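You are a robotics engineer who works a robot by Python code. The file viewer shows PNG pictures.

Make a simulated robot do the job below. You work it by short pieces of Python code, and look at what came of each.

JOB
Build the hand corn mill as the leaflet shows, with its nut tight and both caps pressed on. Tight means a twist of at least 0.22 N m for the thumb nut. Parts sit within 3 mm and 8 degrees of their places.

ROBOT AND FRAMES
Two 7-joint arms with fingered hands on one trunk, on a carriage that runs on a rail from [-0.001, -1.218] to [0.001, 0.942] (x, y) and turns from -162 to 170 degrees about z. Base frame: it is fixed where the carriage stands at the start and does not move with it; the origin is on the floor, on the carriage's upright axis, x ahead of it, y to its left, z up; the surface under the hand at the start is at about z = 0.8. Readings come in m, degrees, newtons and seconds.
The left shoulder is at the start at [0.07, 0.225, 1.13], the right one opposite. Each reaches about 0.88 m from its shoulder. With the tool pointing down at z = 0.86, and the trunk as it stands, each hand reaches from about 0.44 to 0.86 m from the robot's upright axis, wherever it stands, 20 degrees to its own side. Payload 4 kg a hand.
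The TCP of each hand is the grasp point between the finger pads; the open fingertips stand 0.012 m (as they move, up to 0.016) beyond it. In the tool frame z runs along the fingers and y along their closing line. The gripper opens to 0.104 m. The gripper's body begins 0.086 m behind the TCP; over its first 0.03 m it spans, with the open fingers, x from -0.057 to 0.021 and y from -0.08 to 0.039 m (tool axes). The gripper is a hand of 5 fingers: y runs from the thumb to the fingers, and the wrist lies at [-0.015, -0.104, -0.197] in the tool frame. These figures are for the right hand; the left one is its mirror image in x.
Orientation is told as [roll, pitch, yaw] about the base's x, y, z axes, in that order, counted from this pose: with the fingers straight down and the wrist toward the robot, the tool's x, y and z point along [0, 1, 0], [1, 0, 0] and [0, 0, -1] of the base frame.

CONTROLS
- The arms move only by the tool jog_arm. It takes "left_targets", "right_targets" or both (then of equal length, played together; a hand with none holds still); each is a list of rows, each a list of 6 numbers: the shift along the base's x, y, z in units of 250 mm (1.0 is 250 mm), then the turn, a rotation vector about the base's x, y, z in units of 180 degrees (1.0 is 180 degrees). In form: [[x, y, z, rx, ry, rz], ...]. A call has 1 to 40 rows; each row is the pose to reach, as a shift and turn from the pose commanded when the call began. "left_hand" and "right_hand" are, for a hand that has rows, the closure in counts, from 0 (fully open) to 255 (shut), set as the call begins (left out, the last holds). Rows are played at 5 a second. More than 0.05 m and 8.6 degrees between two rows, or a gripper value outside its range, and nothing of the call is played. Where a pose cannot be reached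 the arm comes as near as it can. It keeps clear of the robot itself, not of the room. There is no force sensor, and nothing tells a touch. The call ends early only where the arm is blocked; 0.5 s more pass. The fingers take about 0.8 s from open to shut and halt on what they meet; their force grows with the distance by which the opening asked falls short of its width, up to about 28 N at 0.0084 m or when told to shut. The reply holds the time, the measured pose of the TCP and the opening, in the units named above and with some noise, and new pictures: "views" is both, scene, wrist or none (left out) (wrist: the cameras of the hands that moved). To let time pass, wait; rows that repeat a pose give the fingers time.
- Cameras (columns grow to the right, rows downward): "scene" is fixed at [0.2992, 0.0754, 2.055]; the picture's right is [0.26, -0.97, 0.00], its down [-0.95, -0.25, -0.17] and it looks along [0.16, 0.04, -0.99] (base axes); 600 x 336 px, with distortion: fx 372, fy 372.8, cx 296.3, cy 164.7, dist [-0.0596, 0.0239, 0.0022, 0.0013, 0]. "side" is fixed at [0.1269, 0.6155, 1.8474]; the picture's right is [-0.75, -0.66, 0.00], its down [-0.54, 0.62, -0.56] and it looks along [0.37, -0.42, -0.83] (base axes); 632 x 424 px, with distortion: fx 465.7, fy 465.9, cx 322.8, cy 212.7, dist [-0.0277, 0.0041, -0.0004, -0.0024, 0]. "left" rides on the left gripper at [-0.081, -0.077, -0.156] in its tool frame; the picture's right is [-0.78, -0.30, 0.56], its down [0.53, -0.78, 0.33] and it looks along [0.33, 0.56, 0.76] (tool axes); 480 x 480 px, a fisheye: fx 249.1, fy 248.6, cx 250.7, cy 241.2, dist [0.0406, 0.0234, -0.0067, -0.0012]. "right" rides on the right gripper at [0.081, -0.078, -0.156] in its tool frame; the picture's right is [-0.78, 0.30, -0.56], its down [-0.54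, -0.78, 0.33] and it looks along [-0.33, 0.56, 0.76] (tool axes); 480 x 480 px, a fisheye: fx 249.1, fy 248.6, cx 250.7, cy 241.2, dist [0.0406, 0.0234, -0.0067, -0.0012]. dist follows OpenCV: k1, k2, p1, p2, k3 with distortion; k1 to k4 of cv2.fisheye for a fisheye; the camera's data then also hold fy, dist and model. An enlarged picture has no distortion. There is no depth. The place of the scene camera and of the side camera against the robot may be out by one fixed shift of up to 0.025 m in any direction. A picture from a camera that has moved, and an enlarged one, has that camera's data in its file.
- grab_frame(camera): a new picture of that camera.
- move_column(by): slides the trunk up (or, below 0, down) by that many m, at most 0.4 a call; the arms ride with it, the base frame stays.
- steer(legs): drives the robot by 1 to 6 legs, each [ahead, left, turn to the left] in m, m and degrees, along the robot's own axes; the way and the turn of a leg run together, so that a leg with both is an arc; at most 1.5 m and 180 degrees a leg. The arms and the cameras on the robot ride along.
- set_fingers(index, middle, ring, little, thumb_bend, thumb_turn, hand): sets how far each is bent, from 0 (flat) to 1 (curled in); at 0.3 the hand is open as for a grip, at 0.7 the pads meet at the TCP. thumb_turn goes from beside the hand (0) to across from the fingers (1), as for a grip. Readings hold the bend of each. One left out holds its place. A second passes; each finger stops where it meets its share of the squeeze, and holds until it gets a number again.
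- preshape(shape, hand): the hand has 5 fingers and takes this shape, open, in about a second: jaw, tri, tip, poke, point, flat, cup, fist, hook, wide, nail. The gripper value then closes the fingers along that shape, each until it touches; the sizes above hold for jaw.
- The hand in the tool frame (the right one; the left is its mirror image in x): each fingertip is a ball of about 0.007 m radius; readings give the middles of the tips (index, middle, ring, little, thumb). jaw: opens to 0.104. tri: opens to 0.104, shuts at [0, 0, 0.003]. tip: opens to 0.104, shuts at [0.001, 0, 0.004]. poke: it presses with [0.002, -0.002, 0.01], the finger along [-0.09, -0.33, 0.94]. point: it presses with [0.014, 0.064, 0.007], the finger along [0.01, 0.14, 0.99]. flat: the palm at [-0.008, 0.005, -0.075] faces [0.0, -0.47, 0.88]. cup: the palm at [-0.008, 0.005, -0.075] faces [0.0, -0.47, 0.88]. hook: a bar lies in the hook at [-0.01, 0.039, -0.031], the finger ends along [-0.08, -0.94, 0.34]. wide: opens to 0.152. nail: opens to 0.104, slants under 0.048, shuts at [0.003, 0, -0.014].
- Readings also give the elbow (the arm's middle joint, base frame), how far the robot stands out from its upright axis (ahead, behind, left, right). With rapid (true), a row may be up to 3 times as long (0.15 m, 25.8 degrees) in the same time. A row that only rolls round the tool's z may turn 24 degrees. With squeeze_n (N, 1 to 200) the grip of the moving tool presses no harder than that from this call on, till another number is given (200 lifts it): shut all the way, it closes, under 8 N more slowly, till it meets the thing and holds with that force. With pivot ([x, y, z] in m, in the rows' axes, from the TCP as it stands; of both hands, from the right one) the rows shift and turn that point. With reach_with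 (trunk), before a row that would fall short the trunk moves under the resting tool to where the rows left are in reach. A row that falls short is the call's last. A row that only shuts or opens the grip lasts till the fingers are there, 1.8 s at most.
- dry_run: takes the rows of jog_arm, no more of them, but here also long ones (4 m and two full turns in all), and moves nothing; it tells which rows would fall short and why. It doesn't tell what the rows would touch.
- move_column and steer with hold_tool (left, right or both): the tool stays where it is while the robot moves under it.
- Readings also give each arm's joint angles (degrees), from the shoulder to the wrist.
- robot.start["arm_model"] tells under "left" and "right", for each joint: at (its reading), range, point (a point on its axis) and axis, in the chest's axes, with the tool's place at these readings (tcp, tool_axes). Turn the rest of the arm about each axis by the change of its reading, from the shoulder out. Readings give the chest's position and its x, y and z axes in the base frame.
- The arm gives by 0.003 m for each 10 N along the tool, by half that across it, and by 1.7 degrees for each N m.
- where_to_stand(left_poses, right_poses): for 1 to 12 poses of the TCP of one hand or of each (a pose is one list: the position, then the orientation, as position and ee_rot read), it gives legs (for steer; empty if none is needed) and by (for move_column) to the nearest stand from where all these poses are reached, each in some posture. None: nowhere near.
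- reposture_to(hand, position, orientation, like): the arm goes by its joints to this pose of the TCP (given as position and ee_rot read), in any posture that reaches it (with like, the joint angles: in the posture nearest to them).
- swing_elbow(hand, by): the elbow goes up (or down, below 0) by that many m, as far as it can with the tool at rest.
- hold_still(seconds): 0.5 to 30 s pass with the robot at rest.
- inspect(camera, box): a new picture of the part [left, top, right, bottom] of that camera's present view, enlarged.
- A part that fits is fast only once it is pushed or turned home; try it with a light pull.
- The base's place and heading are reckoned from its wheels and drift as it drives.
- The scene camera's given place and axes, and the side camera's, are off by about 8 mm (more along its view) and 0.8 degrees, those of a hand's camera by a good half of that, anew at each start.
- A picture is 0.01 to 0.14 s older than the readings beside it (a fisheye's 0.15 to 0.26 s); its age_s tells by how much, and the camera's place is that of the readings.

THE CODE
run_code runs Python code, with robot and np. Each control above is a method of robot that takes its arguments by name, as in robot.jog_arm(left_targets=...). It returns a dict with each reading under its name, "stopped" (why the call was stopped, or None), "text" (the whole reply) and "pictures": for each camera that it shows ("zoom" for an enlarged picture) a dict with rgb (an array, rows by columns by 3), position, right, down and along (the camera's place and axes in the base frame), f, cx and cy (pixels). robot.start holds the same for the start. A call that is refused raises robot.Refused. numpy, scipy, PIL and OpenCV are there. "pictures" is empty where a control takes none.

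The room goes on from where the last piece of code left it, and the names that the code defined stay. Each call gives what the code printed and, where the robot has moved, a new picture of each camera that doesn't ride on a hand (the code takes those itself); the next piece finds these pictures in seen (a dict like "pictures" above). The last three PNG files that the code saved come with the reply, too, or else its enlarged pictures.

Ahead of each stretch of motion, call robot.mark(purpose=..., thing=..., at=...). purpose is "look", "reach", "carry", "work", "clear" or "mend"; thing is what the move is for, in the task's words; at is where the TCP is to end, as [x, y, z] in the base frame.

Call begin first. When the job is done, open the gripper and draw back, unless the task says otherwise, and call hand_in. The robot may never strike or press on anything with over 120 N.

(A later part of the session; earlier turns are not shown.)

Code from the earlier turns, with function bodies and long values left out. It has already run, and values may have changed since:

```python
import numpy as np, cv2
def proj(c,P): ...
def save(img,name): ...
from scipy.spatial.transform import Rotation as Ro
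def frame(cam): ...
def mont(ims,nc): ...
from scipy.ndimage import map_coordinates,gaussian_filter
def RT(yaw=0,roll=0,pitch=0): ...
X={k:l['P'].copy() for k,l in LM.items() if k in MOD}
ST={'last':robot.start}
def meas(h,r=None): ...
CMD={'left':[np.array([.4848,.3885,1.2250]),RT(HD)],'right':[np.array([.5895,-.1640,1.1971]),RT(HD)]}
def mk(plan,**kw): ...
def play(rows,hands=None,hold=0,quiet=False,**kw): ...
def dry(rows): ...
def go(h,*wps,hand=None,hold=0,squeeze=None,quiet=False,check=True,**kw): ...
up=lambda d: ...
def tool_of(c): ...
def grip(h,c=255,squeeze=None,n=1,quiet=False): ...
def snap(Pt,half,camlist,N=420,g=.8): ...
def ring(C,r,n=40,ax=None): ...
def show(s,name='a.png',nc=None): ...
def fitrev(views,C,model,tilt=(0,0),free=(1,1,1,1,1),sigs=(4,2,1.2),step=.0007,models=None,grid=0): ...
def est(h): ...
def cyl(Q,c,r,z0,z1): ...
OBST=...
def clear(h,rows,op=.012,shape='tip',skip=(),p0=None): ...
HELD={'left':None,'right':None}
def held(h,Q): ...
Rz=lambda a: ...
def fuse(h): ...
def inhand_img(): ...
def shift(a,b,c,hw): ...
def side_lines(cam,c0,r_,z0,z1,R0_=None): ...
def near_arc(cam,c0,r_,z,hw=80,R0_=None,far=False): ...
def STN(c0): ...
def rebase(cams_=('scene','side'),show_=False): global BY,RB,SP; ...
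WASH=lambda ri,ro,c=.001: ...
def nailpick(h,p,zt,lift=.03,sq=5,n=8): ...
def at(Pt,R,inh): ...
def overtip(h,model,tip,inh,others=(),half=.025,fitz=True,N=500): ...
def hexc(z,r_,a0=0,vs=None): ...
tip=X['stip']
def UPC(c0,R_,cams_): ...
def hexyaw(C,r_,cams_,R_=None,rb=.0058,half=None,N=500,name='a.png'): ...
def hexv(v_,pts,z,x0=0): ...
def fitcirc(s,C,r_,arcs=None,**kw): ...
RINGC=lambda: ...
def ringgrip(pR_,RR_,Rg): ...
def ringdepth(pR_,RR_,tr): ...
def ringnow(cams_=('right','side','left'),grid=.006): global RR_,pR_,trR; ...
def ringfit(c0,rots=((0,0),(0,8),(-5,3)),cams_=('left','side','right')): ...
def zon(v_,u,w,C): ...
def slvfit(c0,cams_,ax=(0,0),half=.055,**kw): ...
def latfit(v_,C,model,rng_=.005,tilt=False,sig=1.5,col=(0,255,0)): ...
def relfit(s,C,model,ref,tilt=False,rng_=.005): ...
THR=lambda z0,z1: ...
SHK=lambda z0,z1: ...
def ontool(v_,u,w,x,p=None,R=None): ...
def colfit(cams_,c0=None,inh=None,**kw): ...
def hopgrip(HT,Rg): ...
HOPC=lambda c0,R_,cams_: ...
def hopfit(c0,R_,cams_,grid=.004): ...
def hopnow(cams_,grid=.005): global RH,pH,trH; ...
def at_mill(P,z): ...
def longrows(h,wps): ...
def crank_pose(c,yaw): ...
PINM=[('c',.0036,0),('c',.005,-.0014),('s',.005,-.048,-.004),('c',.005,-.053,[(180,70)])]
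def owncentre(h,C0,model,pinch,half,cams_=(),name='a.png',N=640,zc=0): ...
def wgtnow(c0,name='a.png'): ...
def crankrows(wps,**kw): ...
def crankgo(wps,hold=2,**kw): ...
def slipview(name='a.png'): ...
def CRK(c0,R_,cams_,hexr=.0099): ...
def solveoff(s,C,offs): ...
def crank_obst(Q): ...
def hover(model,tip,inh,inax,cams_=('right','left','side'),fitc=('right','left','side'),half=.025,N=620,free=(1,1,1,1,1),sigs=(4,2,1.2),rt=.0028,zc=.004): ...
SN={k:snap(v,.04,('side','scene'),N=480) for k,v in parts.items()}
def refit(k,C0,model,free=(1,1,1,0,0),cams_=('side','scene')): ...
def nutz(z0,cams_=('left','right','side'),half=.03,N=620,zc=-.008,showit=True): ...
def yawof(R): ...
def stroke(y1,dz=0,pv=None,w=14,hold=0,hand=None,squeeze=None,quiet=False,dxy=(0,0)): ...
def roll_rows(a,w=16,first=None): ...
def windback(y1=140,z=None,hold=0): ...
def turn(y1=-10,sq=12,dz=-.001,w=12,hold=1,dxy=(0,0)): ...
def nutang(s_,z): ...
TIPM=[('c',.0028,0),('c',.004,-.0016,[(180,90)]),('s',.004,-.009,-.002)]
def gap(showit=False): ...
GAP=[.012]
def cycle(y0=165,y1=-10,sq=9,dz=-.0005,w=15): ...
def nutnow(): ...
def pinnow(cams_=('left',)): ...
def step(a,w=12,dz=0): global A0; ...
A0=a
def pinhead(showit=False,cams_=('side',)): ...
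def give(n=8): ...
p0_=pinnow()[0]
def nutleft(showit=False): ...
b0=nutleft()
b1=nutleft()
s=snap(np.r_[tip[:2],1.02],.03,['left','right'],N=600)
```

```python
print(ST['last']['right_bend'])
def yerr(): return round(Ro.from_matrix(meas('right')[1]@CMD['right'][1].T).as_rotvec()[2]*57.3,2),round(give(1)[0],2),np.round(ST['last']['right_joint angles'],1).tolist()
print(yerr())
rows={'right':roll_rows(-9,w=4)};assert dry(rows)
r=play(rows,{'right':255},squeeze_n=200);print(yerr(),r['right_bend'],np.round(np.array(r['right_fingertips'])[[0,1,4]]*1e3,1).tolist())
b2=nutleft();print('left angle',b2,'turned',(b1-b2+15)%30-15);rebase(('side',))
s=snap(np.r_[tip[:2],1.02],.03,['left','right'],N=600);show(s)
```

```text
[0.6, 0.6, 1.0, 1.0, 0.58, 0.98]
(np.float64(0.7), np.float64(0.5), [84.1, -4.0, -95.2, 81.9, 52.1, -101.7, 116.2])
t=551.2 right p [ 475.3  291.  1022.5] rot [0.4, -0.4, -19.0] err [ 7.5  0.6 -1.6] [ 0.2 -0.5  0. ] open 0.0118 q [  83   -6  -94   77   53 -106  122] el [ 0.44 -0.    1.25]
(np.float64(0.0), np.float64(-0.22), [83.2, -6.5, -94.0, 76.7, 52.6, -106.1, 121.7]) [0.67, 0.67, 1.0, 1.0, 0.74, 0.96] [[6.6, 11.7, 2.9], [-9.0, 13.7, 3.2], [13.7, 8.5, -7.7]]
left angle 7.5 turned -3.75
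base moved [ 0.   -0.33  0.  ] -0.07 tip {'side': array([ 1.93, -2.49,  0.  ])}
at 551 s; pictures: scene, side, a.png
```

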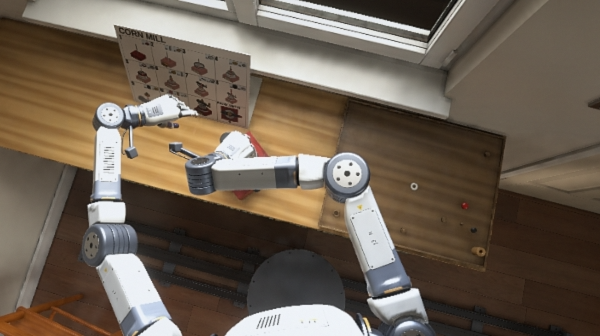

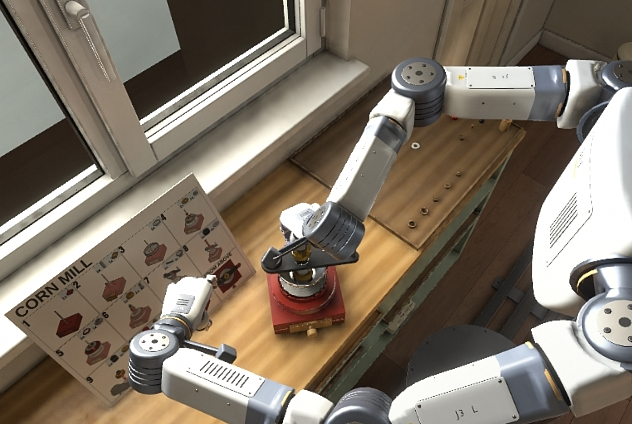

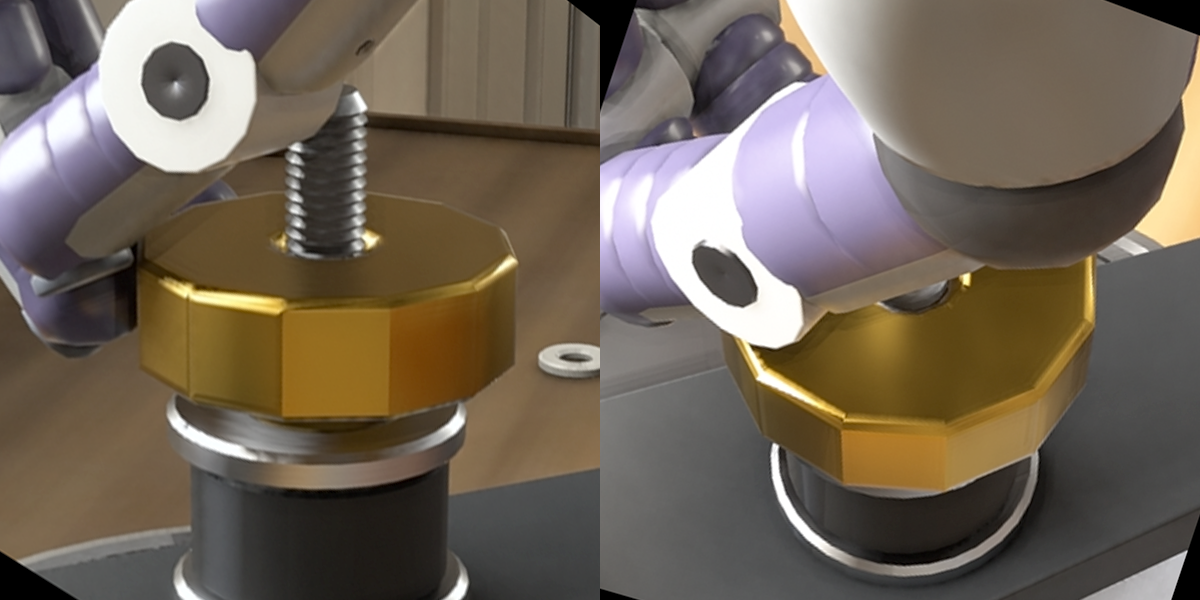

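```python
robot.mark(purpose='mend',thing='brass thumb nut',at=(CMD['right'][0]+up(.014)).tolist())
rows={'right':np.array([[0,0,z/.25,0,0,0] for z in(.002,.006,.011,.014)])}
r=play(rows,{'right':130},hold=2,squeeze_n=10);print(r['right_bend'],np.round(np.array(r['right_fingertips'])[[0,1,4]]*1e3,1).tolist())
b2=nutleft();print('left angle',b2,'was',b1);rebase(('side',));gap(True)
s=snap(np.r_[tip[:2],1.02],.04,['left','right','side'],N=600);show(s)
```

```text
t=552.8 right p [ 468.5  290.9 1037.1] rot [0.0, 0.2, -18.9] err [ 0.7  0.5 -1. ] [0.1 0.2 0.1] open 0.0522 q [  84   -6  -93   78   54 -108  122] el [ 0.44 -0.    1.25]
[0.5, 0.5, 0.95, 0.97, 0.5, 1.0] [[8.8, 33.6, 3.6], [-8.1, 33.1, 4.4], [-0.2, -33.9, 3.3]]
left angle 4.25 was 3.75
base moved [-0.01 -0.35  0.  ] -0.08 tip {'side': array([-1.43,  2.36,  0.  ])}
tip-nut 15.58  tip-washer 31.42  gap -0.76 [ 0.4  0.  -0.1]
at 553 s; pictures: scene, side, b.png, a.png
```

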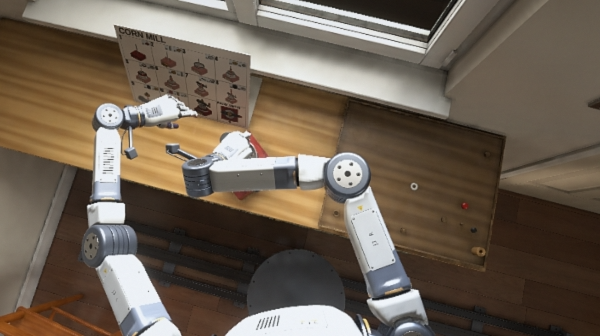

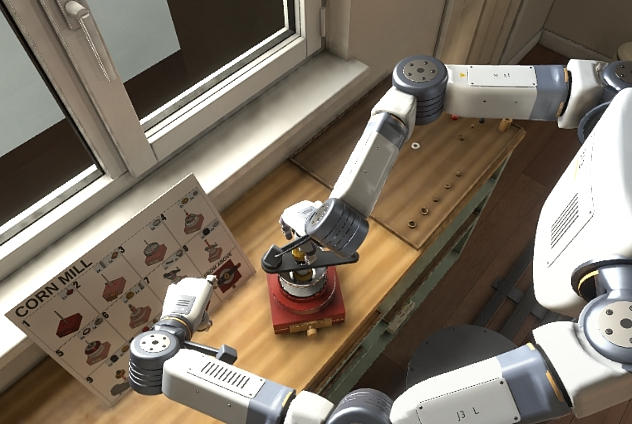

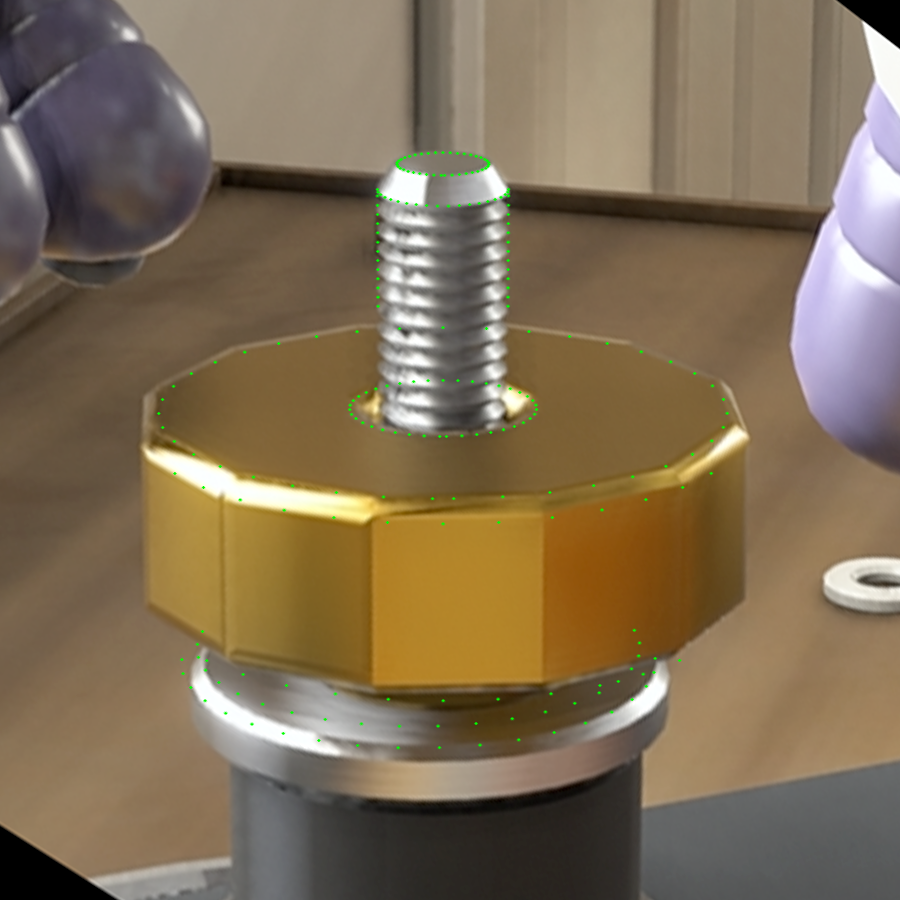

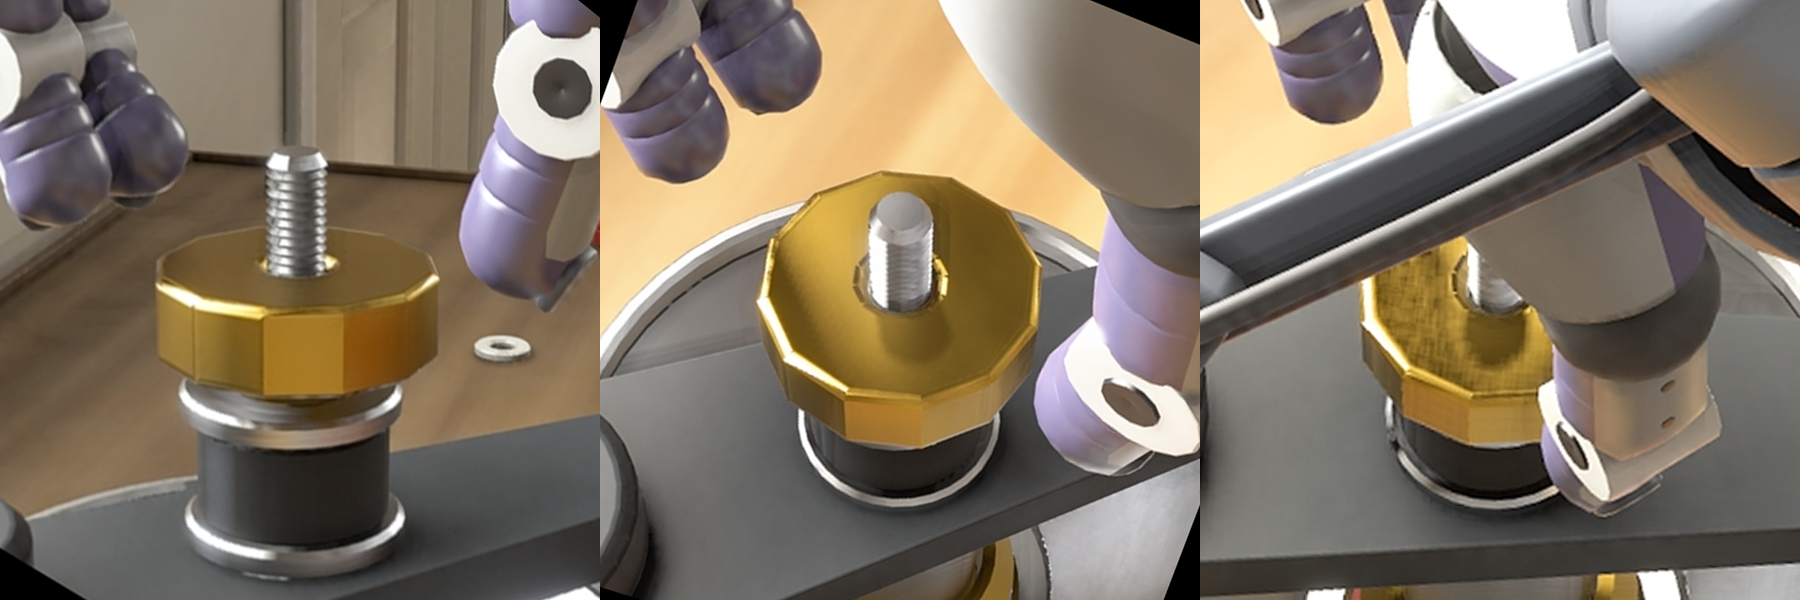

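```python
robot.mark(purpose='work',thing='brass thumb nut',at=[.4681,.2897,1.0228])
go('right',(np.r_[.4681,.2897,1.0228],RT(17)),hand=137,v=.012,w=7,hold=1);print('free',yerr()[:2])
e,R=fuse('right');print('nut in hand',np.round(R.T@(np.r_[tip[:2],tip[2]-.0155]-e)*1e3,1))
r=grip('right',255,26,n=1,quiet=True);print('gripped',yerr()[:2],r['right_opening'],r['right_bend'],np.round(np.array(r['right_fingertips'])[[0,1,4]]*1e3,1).tolist())
b1=nutleft()
r=play({'right':roll_rows(-9,w=4)},quiet=True);print('twisted',yerr()[:2],r['right_opening'],r['right_bend'],np.round(np.array(r['right_fingertips'])[[0,1,4]]*1e3,1).tolist())
b2=nutleft();print('angle',b1,b2,'turned',(b1-b2+15)%30-15);rebase(('side',))
s=snap(np.r_[tip[:2],1.02],.03,['left','right'],N=600);show(s)
```

```text
t=554.4 right p [ 468.3  289.7 1022.3] rot [0.0, 0.0, 16.9] err [ 0.2  0.  -0.5] [-0.   0.  -0.1] open 0.0481 q [ 85   4 -97  92  48 -87  97] el [ 0.47 -0.06  1.26]
free (np.float64(-0.1), np.float64(-0.13))
nut in hand [ 0.4 -0.4 -3.1]
gripped (np.float64(-0.1), np.float64(-0.08)) 0.0305 [0.59, 0.6, 0.96, 0.97, 0.56, 1.0] [[9.0, 21.4, 3.7], [-8.6, 19.6, 3.0], [-0.3, -24.8, 2.5]]
twisted (np.float64(0.5), np.float64(0.59)) 0.025 [0.6, 0.61, 1.0, 1.0, 0.58, 1.0] [[9.6, 20.0, 4.1], [-8.6, 19.6, 3.0], [-3.1, -24.1, 2.6]]
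angle 4.25 3.75 turned 0.5
base moved [-0.03 -0.33  0.  ] -0.07 tip {'side': array([-0.06,  0.12,  0.  ])}
at 557 s; pictures: scene, side, a.png
```

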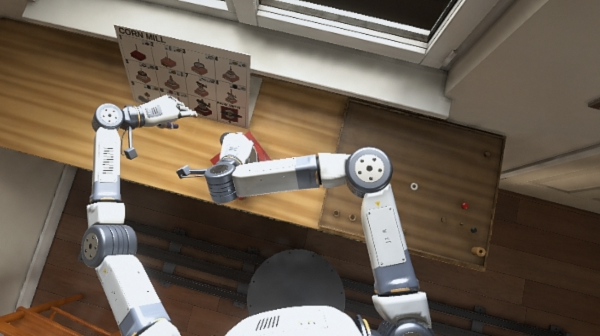

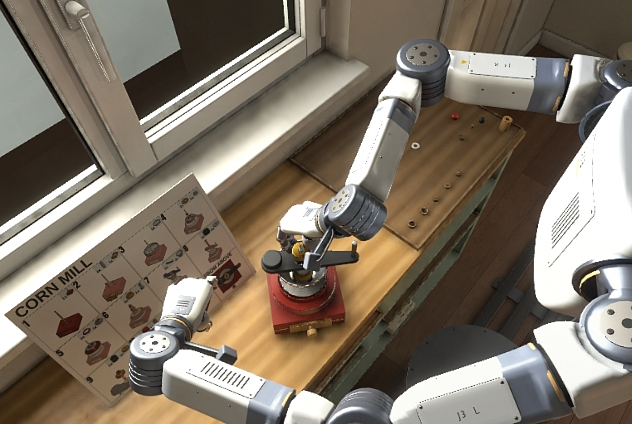

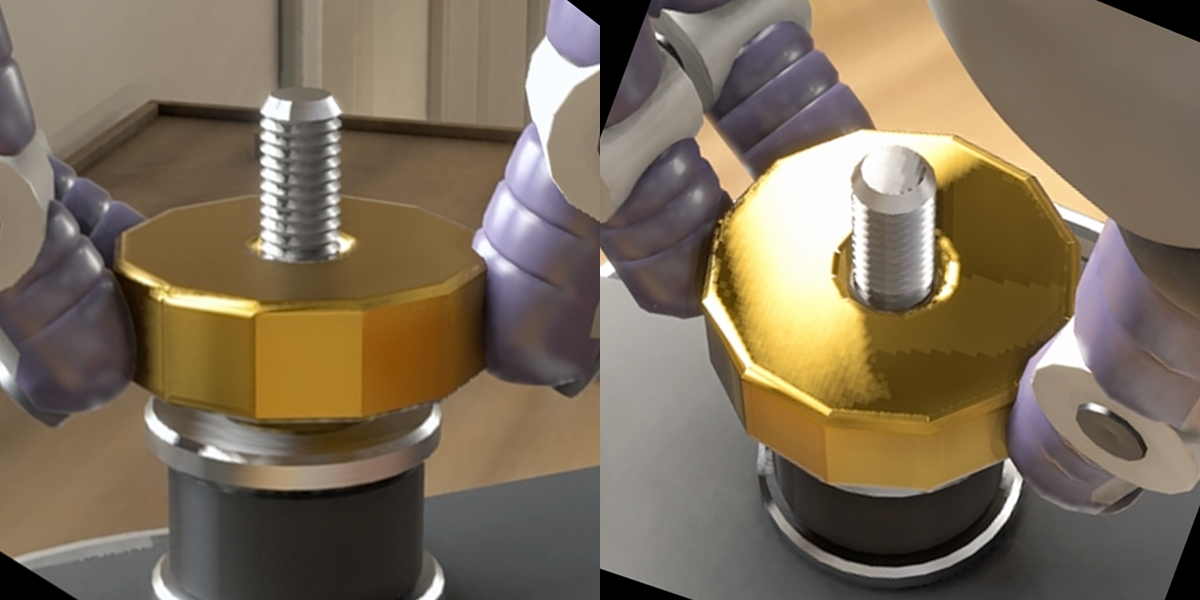

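```python
NUTA=b2
OBST['nut']=lambda Q:cyl(Q,tip,.019,1.008,1.025)
BCM=[('c',.005,0),('c',.008,-.003,[(180,110)]),('s',.008,-.013,-.0035),('c',.008,-.0138,[(180,70)])]
RCM=[('c',.0062,0),('c',.010,-.003,[(180,110)]),('s',.010,-.013,-.0035),('c',.010,-.0138,[(180,70)])]
BC=refit('black',[.4486,-.4936,.8207],BCM);RCp=refit('red',[.5201,-.4505,.8209],RCM)
save(np.vstack([mont([SN[k]['side']['vis'] for k in('black','red')],2),mont([SN[k]['scene']['vis'] for k in('black','red')],2)]),'b.png')
Rg=RT(-18);NLc=np.array([.003,-.0015,-.0142]);pg=np.r_[BC[:2],.8150]-Rg@NLc
p,R=CMD['right'];xs=-R[:,0]*[1,1,0];xs/=np.linalg.norm(xs)
wps=[(p+up(.008),R),(p+xs*.025+up(.03),R),((.51,.19,1.065),RT(10)),((.535,-.05,.98),RT(5)),((.48,-.44,.90),RT(-16)),(pg+up(.062),Rg)]
rows=mk({'right':wps},vend=.008,blend=.006);ok=dry(rows);m=clear('right',rows,.048,'tri')
r2=mk({'right':wps+[(pg,Rg)]});dry(r2);clear('right',r2,.027,'nail',skip=('spindle','stack','weight','crank','sleeve','hopper','nut'))
```

```text
black [ 0.4485 -0.493   0.8216]
red [ 0.5198 -0.4499  0.8216]
clear mm: {'spindle': (-3, 1.0, [7, 0, 15]), 'p_grip': (22, 25.0, [0, -31, 0]), 'sleeve': (24, 0.0, [1, 9, 15]), 'hopper': (37, 0.0, [1, 9, 15]), 'crank': (23, 0.0, [1, 9, 15]), 'weight': (20, 0.0, [6, 29, 4]), 'stack': (2, 0.0, [1, 9, 15]), 'p_black': (26, 25.0, [6, 6, 15]), 'nut': (-8, 0.75, [1, 9, 15])} rows 25
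clear mm: {'table': (-14, 25.0, [1, 9, 15]), 'tray': (-20, 25.0, [1, 9, 15]), 'p_grip': (9, 25.0, [0, -39, -45]), 'pegs': (23, 23.5, [18, -1, 11]), 'rimnear': (20, 25.0, [-44, 19, -45]), 'p_black': (-3, 23.5, [4, -5, 15])} rows 25
at 557 s; pictures: scene, side, b.png
```

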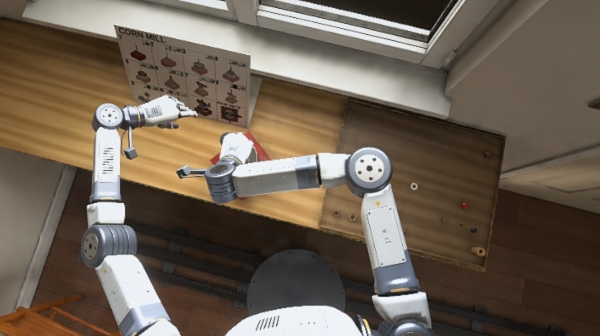

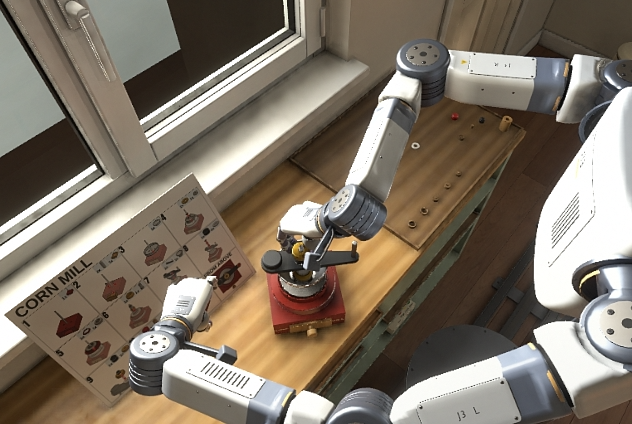

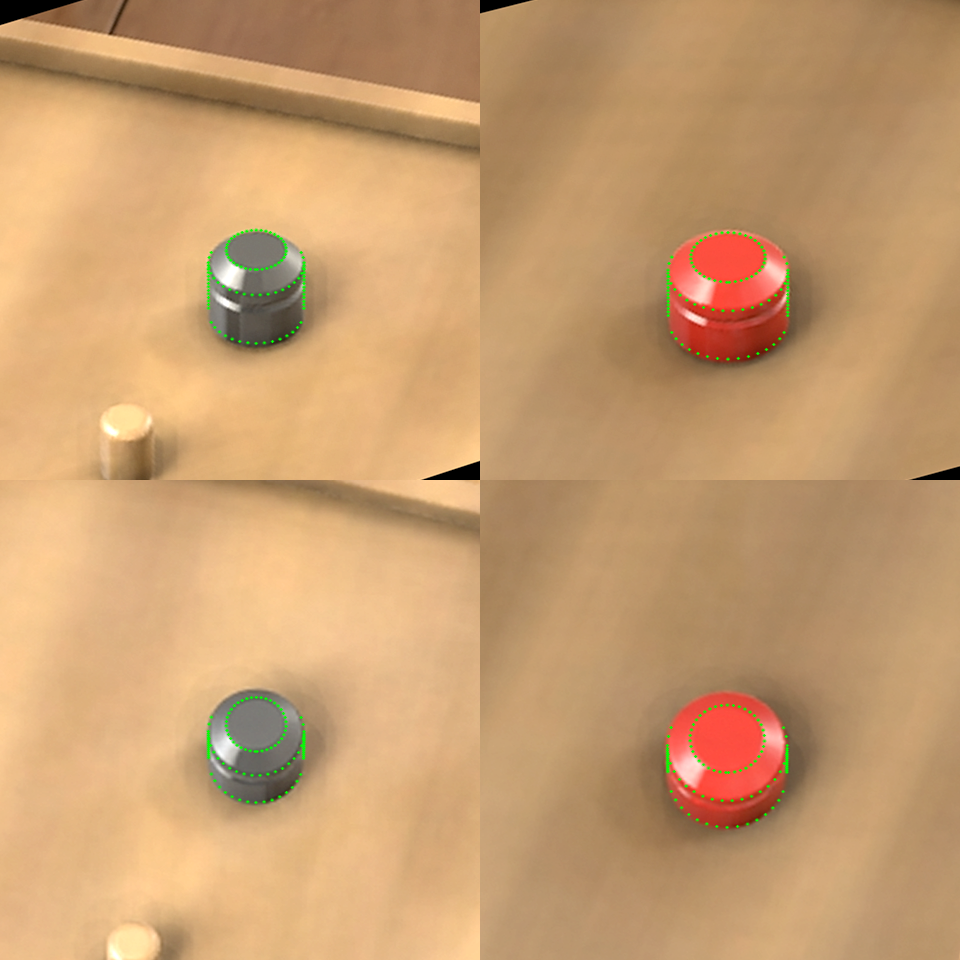

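```python
HELD['right']=None
m=clear('right',rows,.048,'tri');clear('right',r2,.027,'nail',skip=('spindle','stack','weight','crank','sleeve','hopper','nut'))
clear('right',{'right':np.zeros((1,6))},.104,'tip',p0=(pg+up(.062),Rg))
assert m>0
robot.mark(purpose='clear',thing='brass thumb nut',at=(p+xs*.025+up(.03)).tolist())
r=grip('right',137,12,n=1,quiet=True);print('released',yerr()[:2],nutleft())
robot.mark(purpose='reach',thing='black cap',at=pg.tolist())
play(rows,quiet=True)
r=robot.preshape(shape='nail',hand='right');ST['last']=r
go('right',(pg+up(.025),Rg),hand=186,v=.009,hold=2,check=False);ft=ST['last']['right_fingertips'];print(ft)
d=owncentre('right',BC,BCM,NLc,.035,('side',),N=700)
pinhead(True,('side','scene'))
```

```text
clear mm: {'spindle': (16, 0.0, [0, -29, 3]), 'p_grip': (22, 25.0, [0, -31, 0]), 'sleeve': (33, 0.0, [0, -29, 3]), 'crank': (27, 0.0, [6, 29, 4]), 'weight': (20, 0.0, [6, 29, 4]), 'stack': (12, 0.0, [0, -29, 3]), 'p_black': (35, 25.0, [0, -29, 3]), 'nut': (1, 0.0, [0, -29, 3])} rows 25
clear mm: {'table': (6, 25.0, [0, 18, -13]), 'tray': (0, 25.0, [0, 18, -13]), 'p_grip': (9, 25.0, [0, -39, -45]), 'pegs': (35, 25.0, [0, -18, -14]), 'rimnear': (20, 25.0, [-44, 19, -45]), 'p_black': (1, 24.75, [0, -18, -14])} rows 25
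clear mm: {'p_grip': (14, 0.0, [0, -57, 3])} rows 1
released (np.float64(-0.0), np.float64(-0.06)) 3.75
t=566.7 right p [ 450.6 -495.8  824.4] rot [0.2, -0.2, -17.7] err [ 1.6  0.5 -1.4] [ 0.1 -0.3  0.3] open 0.0284 q [  88  113 -143  102    0  -22  104] el [ 0.16 -0.52  1.28]
[[0.0016, 0.0204, -0.0145], [-0.0087, -0.0031, -0.0482], [-0.0245, -0.0074, -0.0563], [-0.036, -0.0079, -0.0615], [0.0022, -0.021, -0.0148]]
right part-model [0.4 1.2 0. ] | part from pinch: left 0.3 ahead -1.4 top above -16.0 | world [ -1.2   0.7 -16. ] | err [ 1.6  0.5 -2.4]
pin [0.3941 0.2149 1.0393] r 105.7 heading -134.2
at 567 s; pictures: scene, side, a.png, b.png
```

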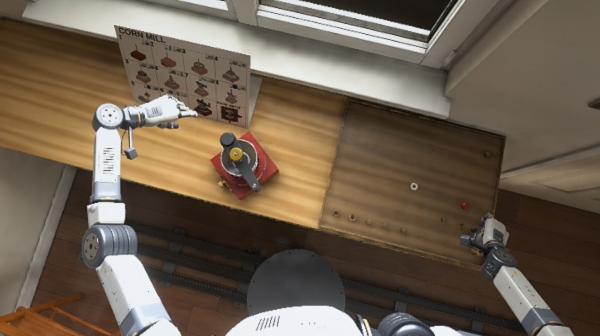

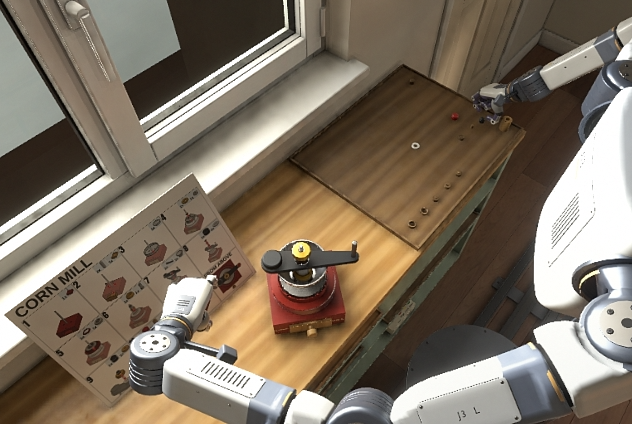

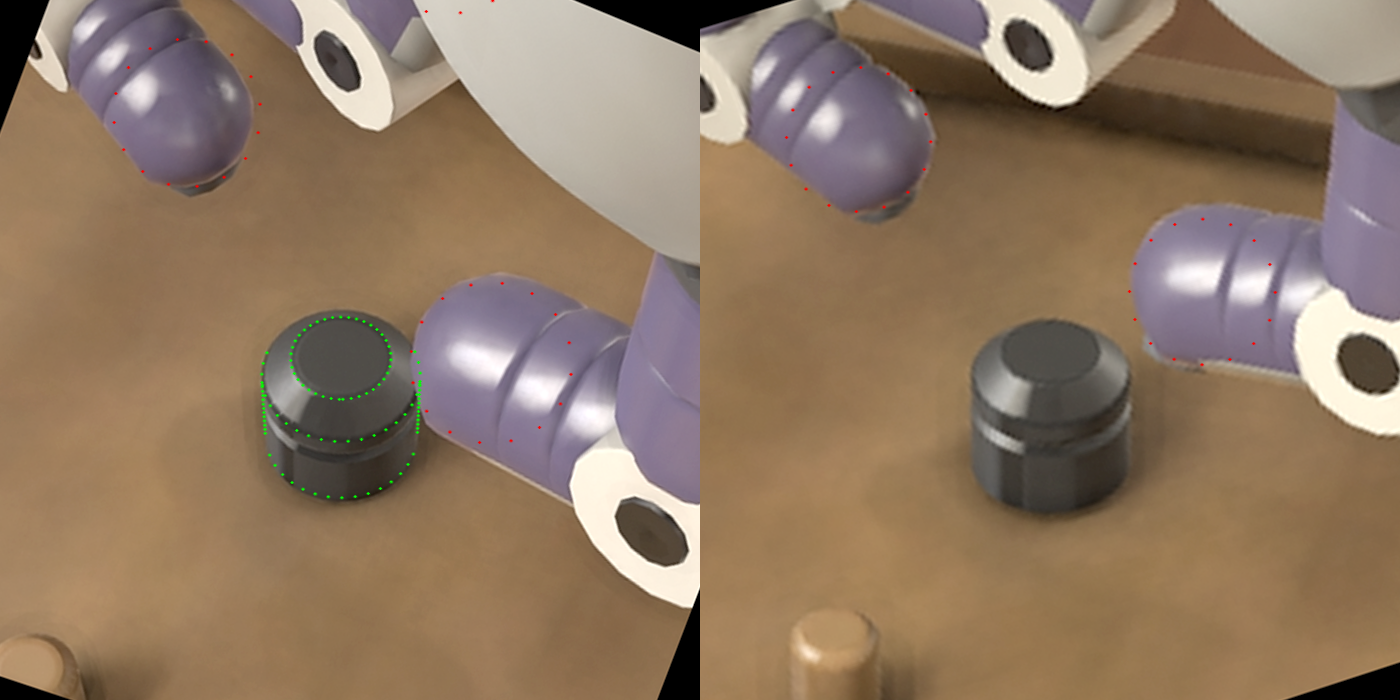

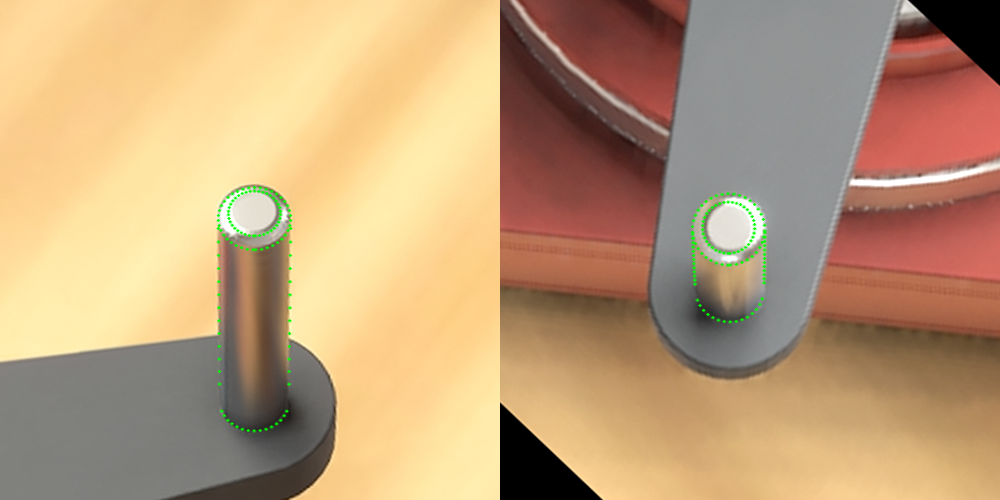

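```python
X['pin']=np.array([.3941,.2149,1.0393]);del OBST['p_black']
p,R=CMD['right']
go('right',(p+[-.0008,.0003,-.008],None),(p+[-.0008,.0003,-.0245],None),v=.009,blend=.002,check=False)
r=grip('right',255,7,n=5);pgp=est('right')[0]
go('right',(CMD['right'][0]+up(.035),None),v=.01,check=False,hold=1)
e,R=fuse('right');c0=BC+(e-pgp)
s=snap(c0,.025,['right','side'],N=600)
C,ax=fitrev(s,c0,BCM,free=(1,1,1,1,1),sigs=(4,2,1.2),step=.0005,grid=.003);print(R.T@(C-e)*1e3,ax,R.T@ax);show(s)
```

```text
t=567.9 right p [ 448.4 -496.6  801. ] rot [0.3, -0.2, -17.8] err [ 0.2 -0.6 -0.3] [ 0.2 -0.3  0.2] open 0.0285 q [  84  104 -148   98  -19  -24  131] el [ 0.2  -0.52  1.28]
t=569.4 right p [ 448.8 -495.9  800.6] rot [0.2, -0.2, -17.8] err [ 0.6  0.1 -0.7] [ 0.1 -0.3  0.2] open 0.0117 q [  84  104 -148   98  -19  -24  131] el [ 0.2  -0.52  1.28]
  tips [0.0047, 0.0108, -0.0154] [0.0035, -0.0141, -0.0152] [0.74, 0.95, 0.97, 0.98, 0.5, 1.0]
t=570.7 right p [ 448.1 -495.2  835.3] rot [0.2, -0.1, -17.6] err [-0.1  0.8 -1. ] [ 0.2 -0.2  0.4] open 0.0104 q [  71  108 -131  104  -11  -23  122] el [ 0.19 -0.52  1.31]
[  4.345    1.6353 -20.5401] [ 0.0528 -0.1042  0.9932] [-0.0806  0.0836 -0.9932]
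at 571 s; pictures: scene, side, a.png
```

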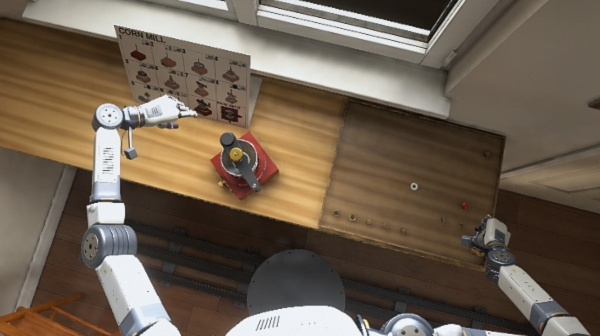

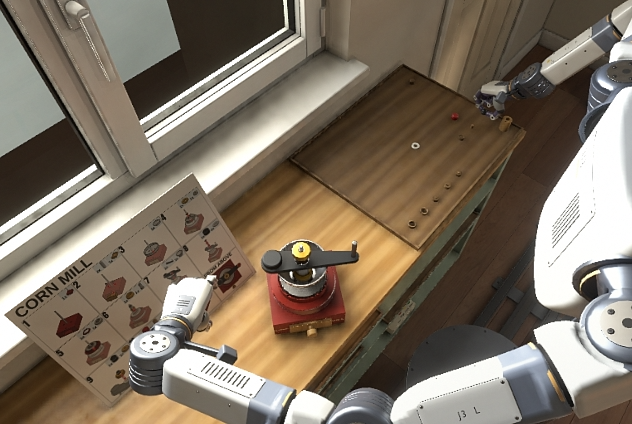

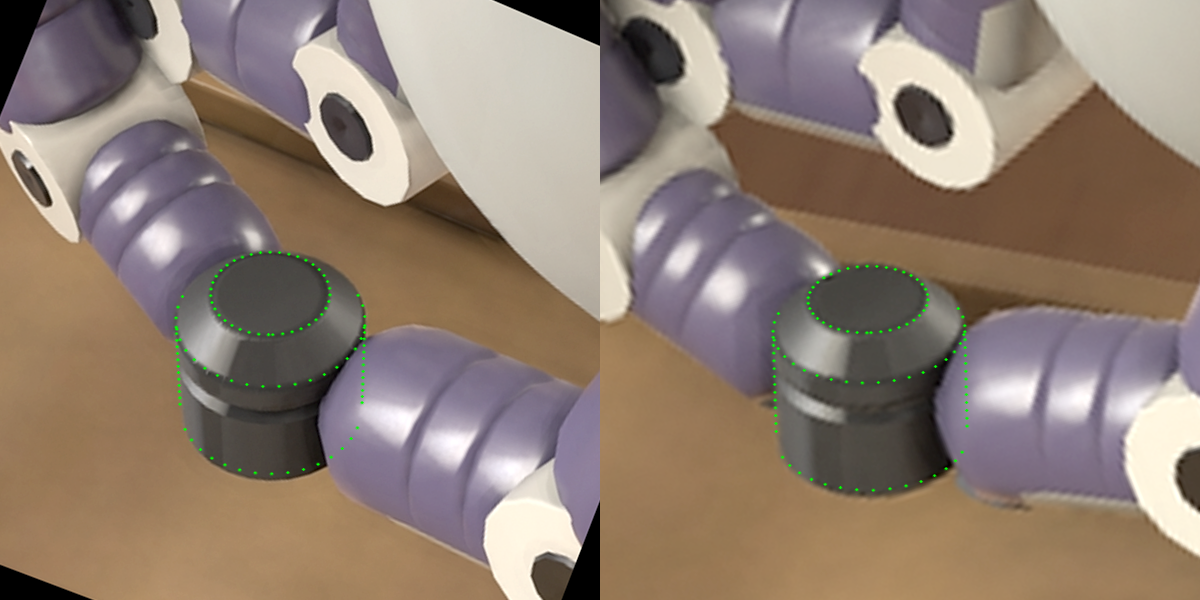

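```python
INH=np.array([.004,.0005,-.021]);RW=RT(20,0)
robot.mark(purpose='carry',thing='black cap',at=at(tip+up(.006),RW,INH)[0].tolist())
held('right',ring(C-up(.0145),.008,8))
rows=mk({'right':[at([.47,-.46,.91],RT(-15),INH),at([.54,-.05,1.0],RT(8),INH),at([.495,.2,1.10],RT(19),INH),at(tip+up(.05),RW,INH),at(tip+up(.0225),RW,INH)]},v=.04,acc=.01,vend=.004,blend=.008);m=clear('right',rows,.014,'nail');assert dry(rows)
play(rows,hold=2)
C,ax,s=hover(BCM,tip,INH,np.array([0,0,-1.]),zc=.008,half=.022)
```

```text
clear mm: {'spindle': (6, 28.0, [-2, -2, -5]), 'tray': (34, 0.0, [8, 9, -5]), 'p_grip': (18, 0.0, [0, -31, -20]), 'pegs': (37, 0.0, [13, -1, -5]), 'nut': (21, 28.0, [8, 9, -5])} rows 28
t=576.7 right p [ 468.1  286.8 1041.4] rot [0.0, -0.1, 19.8] err [-0.6  0.1 -0.4] [ 0.  -0.1 -0.2] open 0.0099 q [ 77   6 -85  94  40 -93  87] el [ 0.46 -0.07  1.22]
part-tip [-0.9  0.7 23.6] axis [ 0.04  -0.029  0.999] in hand [  4.9   0.3 -21.9] [-0.04   0.029 -0.999] err [-0.4  0.   0.2] open 0.0099
at 577 s; pictures: scene, side, a.png
```

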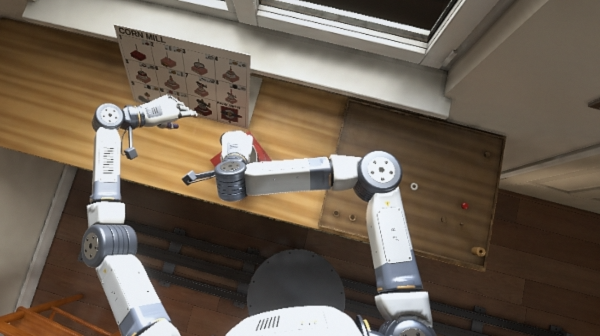

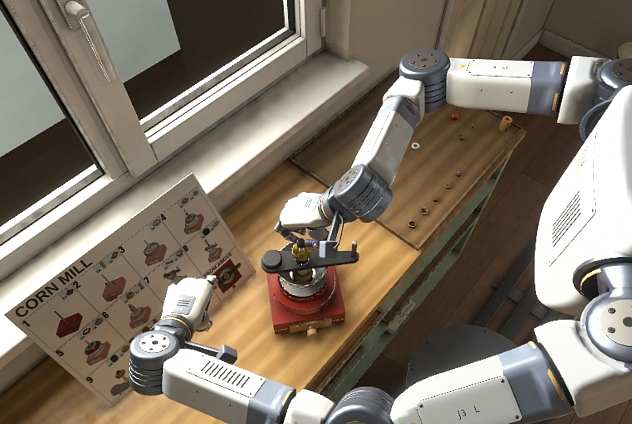

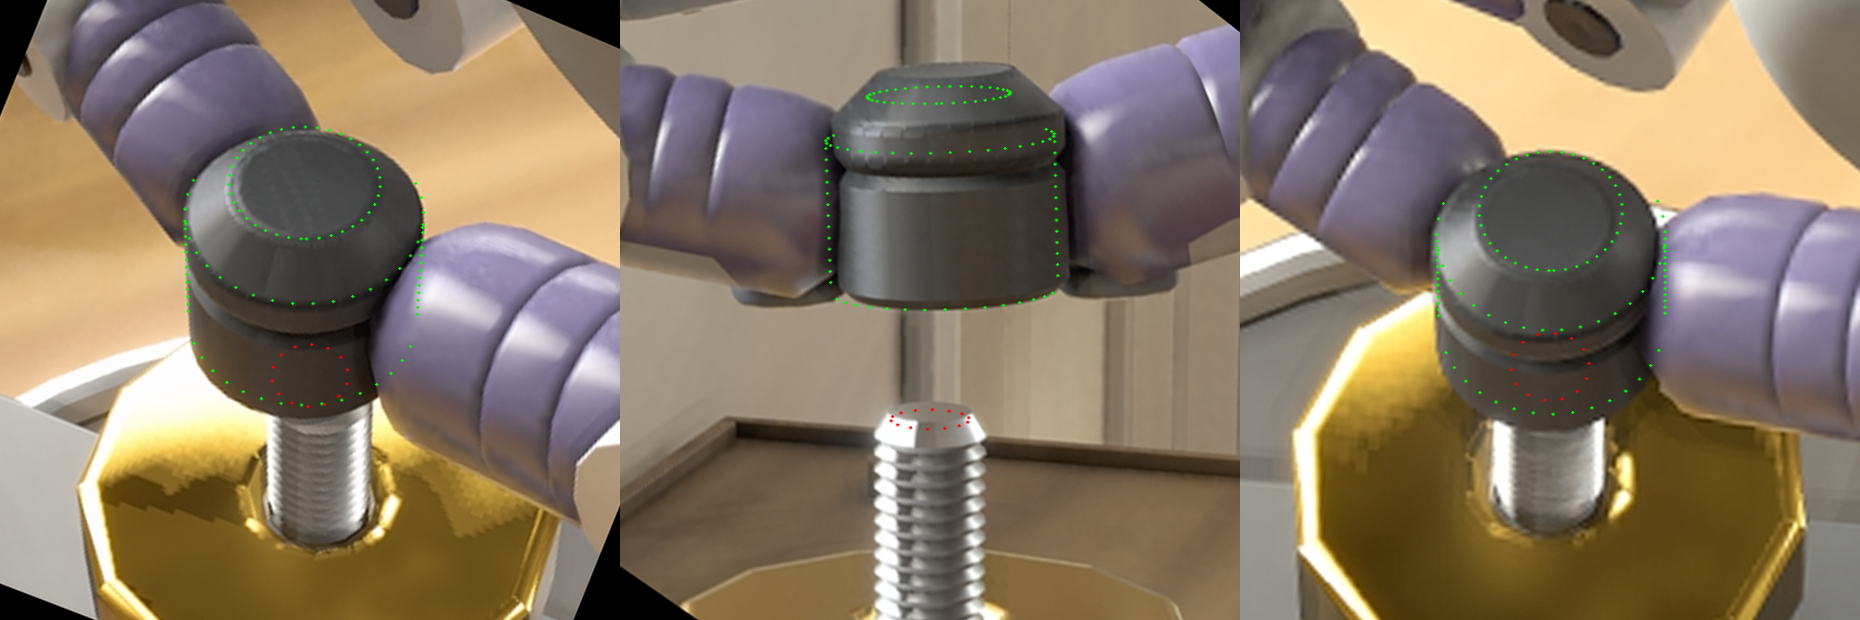

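```python
d=solveoff(s,tip,dict(right=-.85,left=1.55,side=-.2))*.85
p,R=CMD['right']
go('right',(p-d+up(-.0055),None),v=.004,hold=2,check=False)
BCM=[('c',.0048,0),('c',.008,-.0035,[(180,110)]),('s',.008,-.015,-.008),('c',.0076,-.016,[(180,70)])]
fuse('right');s=snap(tip+up(.005),.018,('right','left','side'),N=600);show(s)
```

```text
offset mm [-2.09  1.97] res [-0.14 -0.1   0.22]
t=577.6 right p [ 468.9  284.8 1035.6] rot [0.0, -0.1, 19.8] err [-1.6 -0.2 -0.7] [ 0.  -0.1 -0.2] open 0.0099 q [ 76   6 -86  94  39 -93  87] el [ 0.46 -0.07  1.21]
at 578 s; pictures: scene, side, a.png
```

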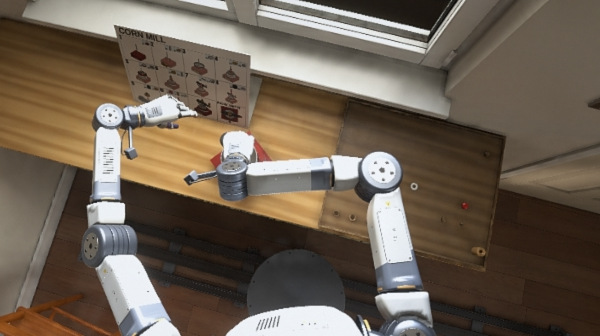

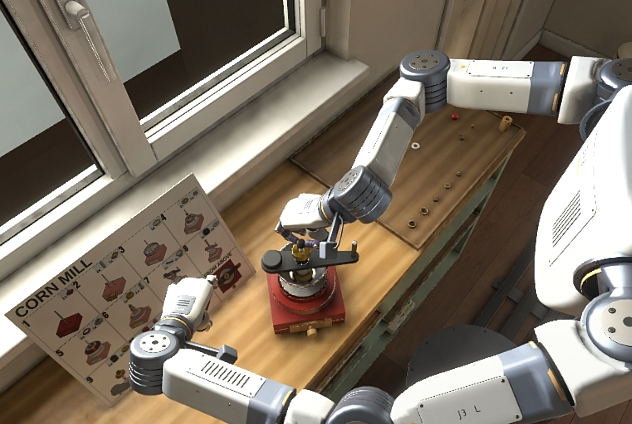

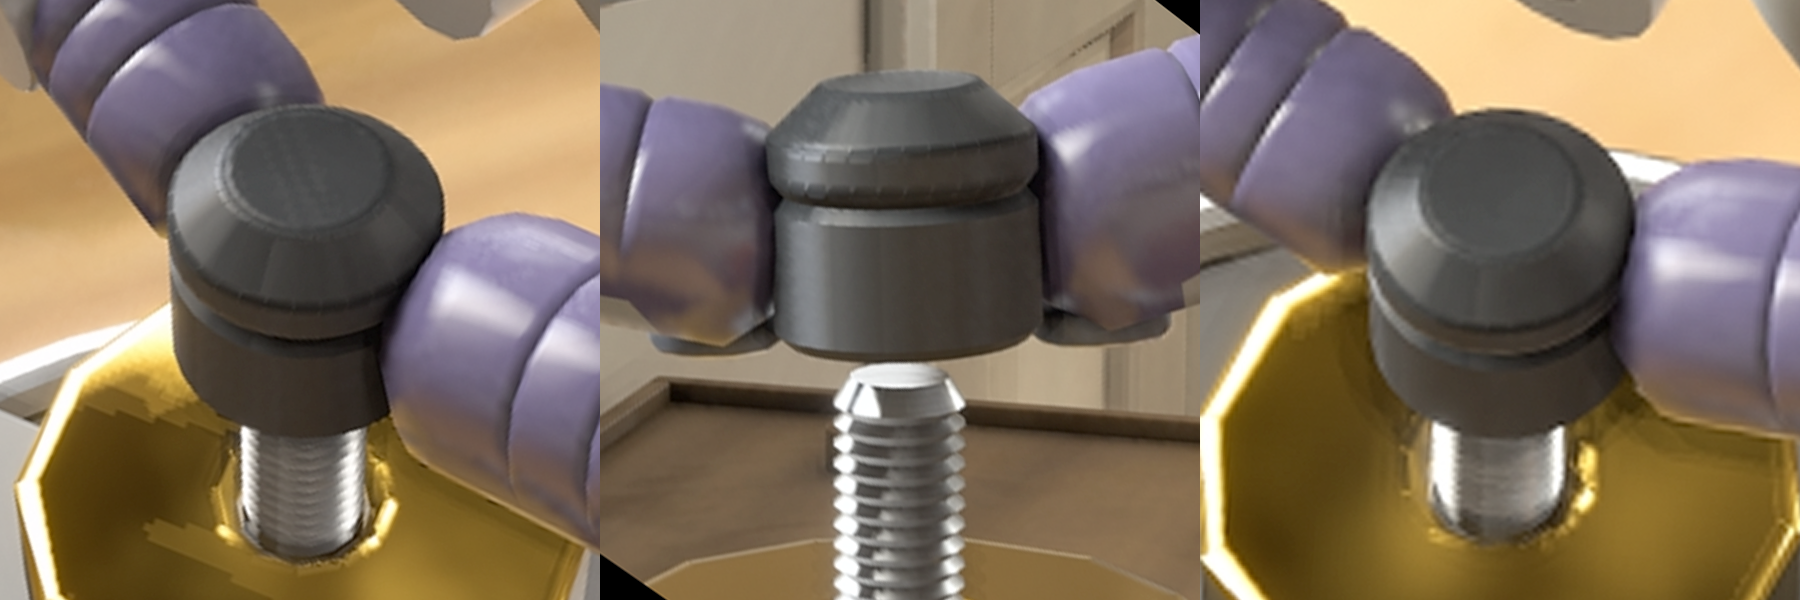

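```python
p,R=CMD['right']
go('right',(p+[.0002,0,-.010],None),v=.004,hold=2,check=False)
e,R=fuse('right');s=snap(tip+up(-.001),.02,('right','left','side'),N=600);show(s);print(np.round((e-CMD['right'][0])*1e3,1),ST['last']['right_fingertips'][0::4])
```

```text
t=578.7 right p [ 470.2  284.8 1025. ] rot [0.0, -0.1, 19.8] err [-0.5 -0.2 -1.3] [ 0.  -0.1 -0.2] open 0.0099 q [ 75   6 -86  94  38 -92  87] el [ 0.46 -0.07  1.21]
[-0.6 -0.1 -1.3] [[0.0026, 0.0113, -0.0148], [0.0024, -0.0139, -0.0152]]
at 579 s; pictures: scene, side, a.png
```

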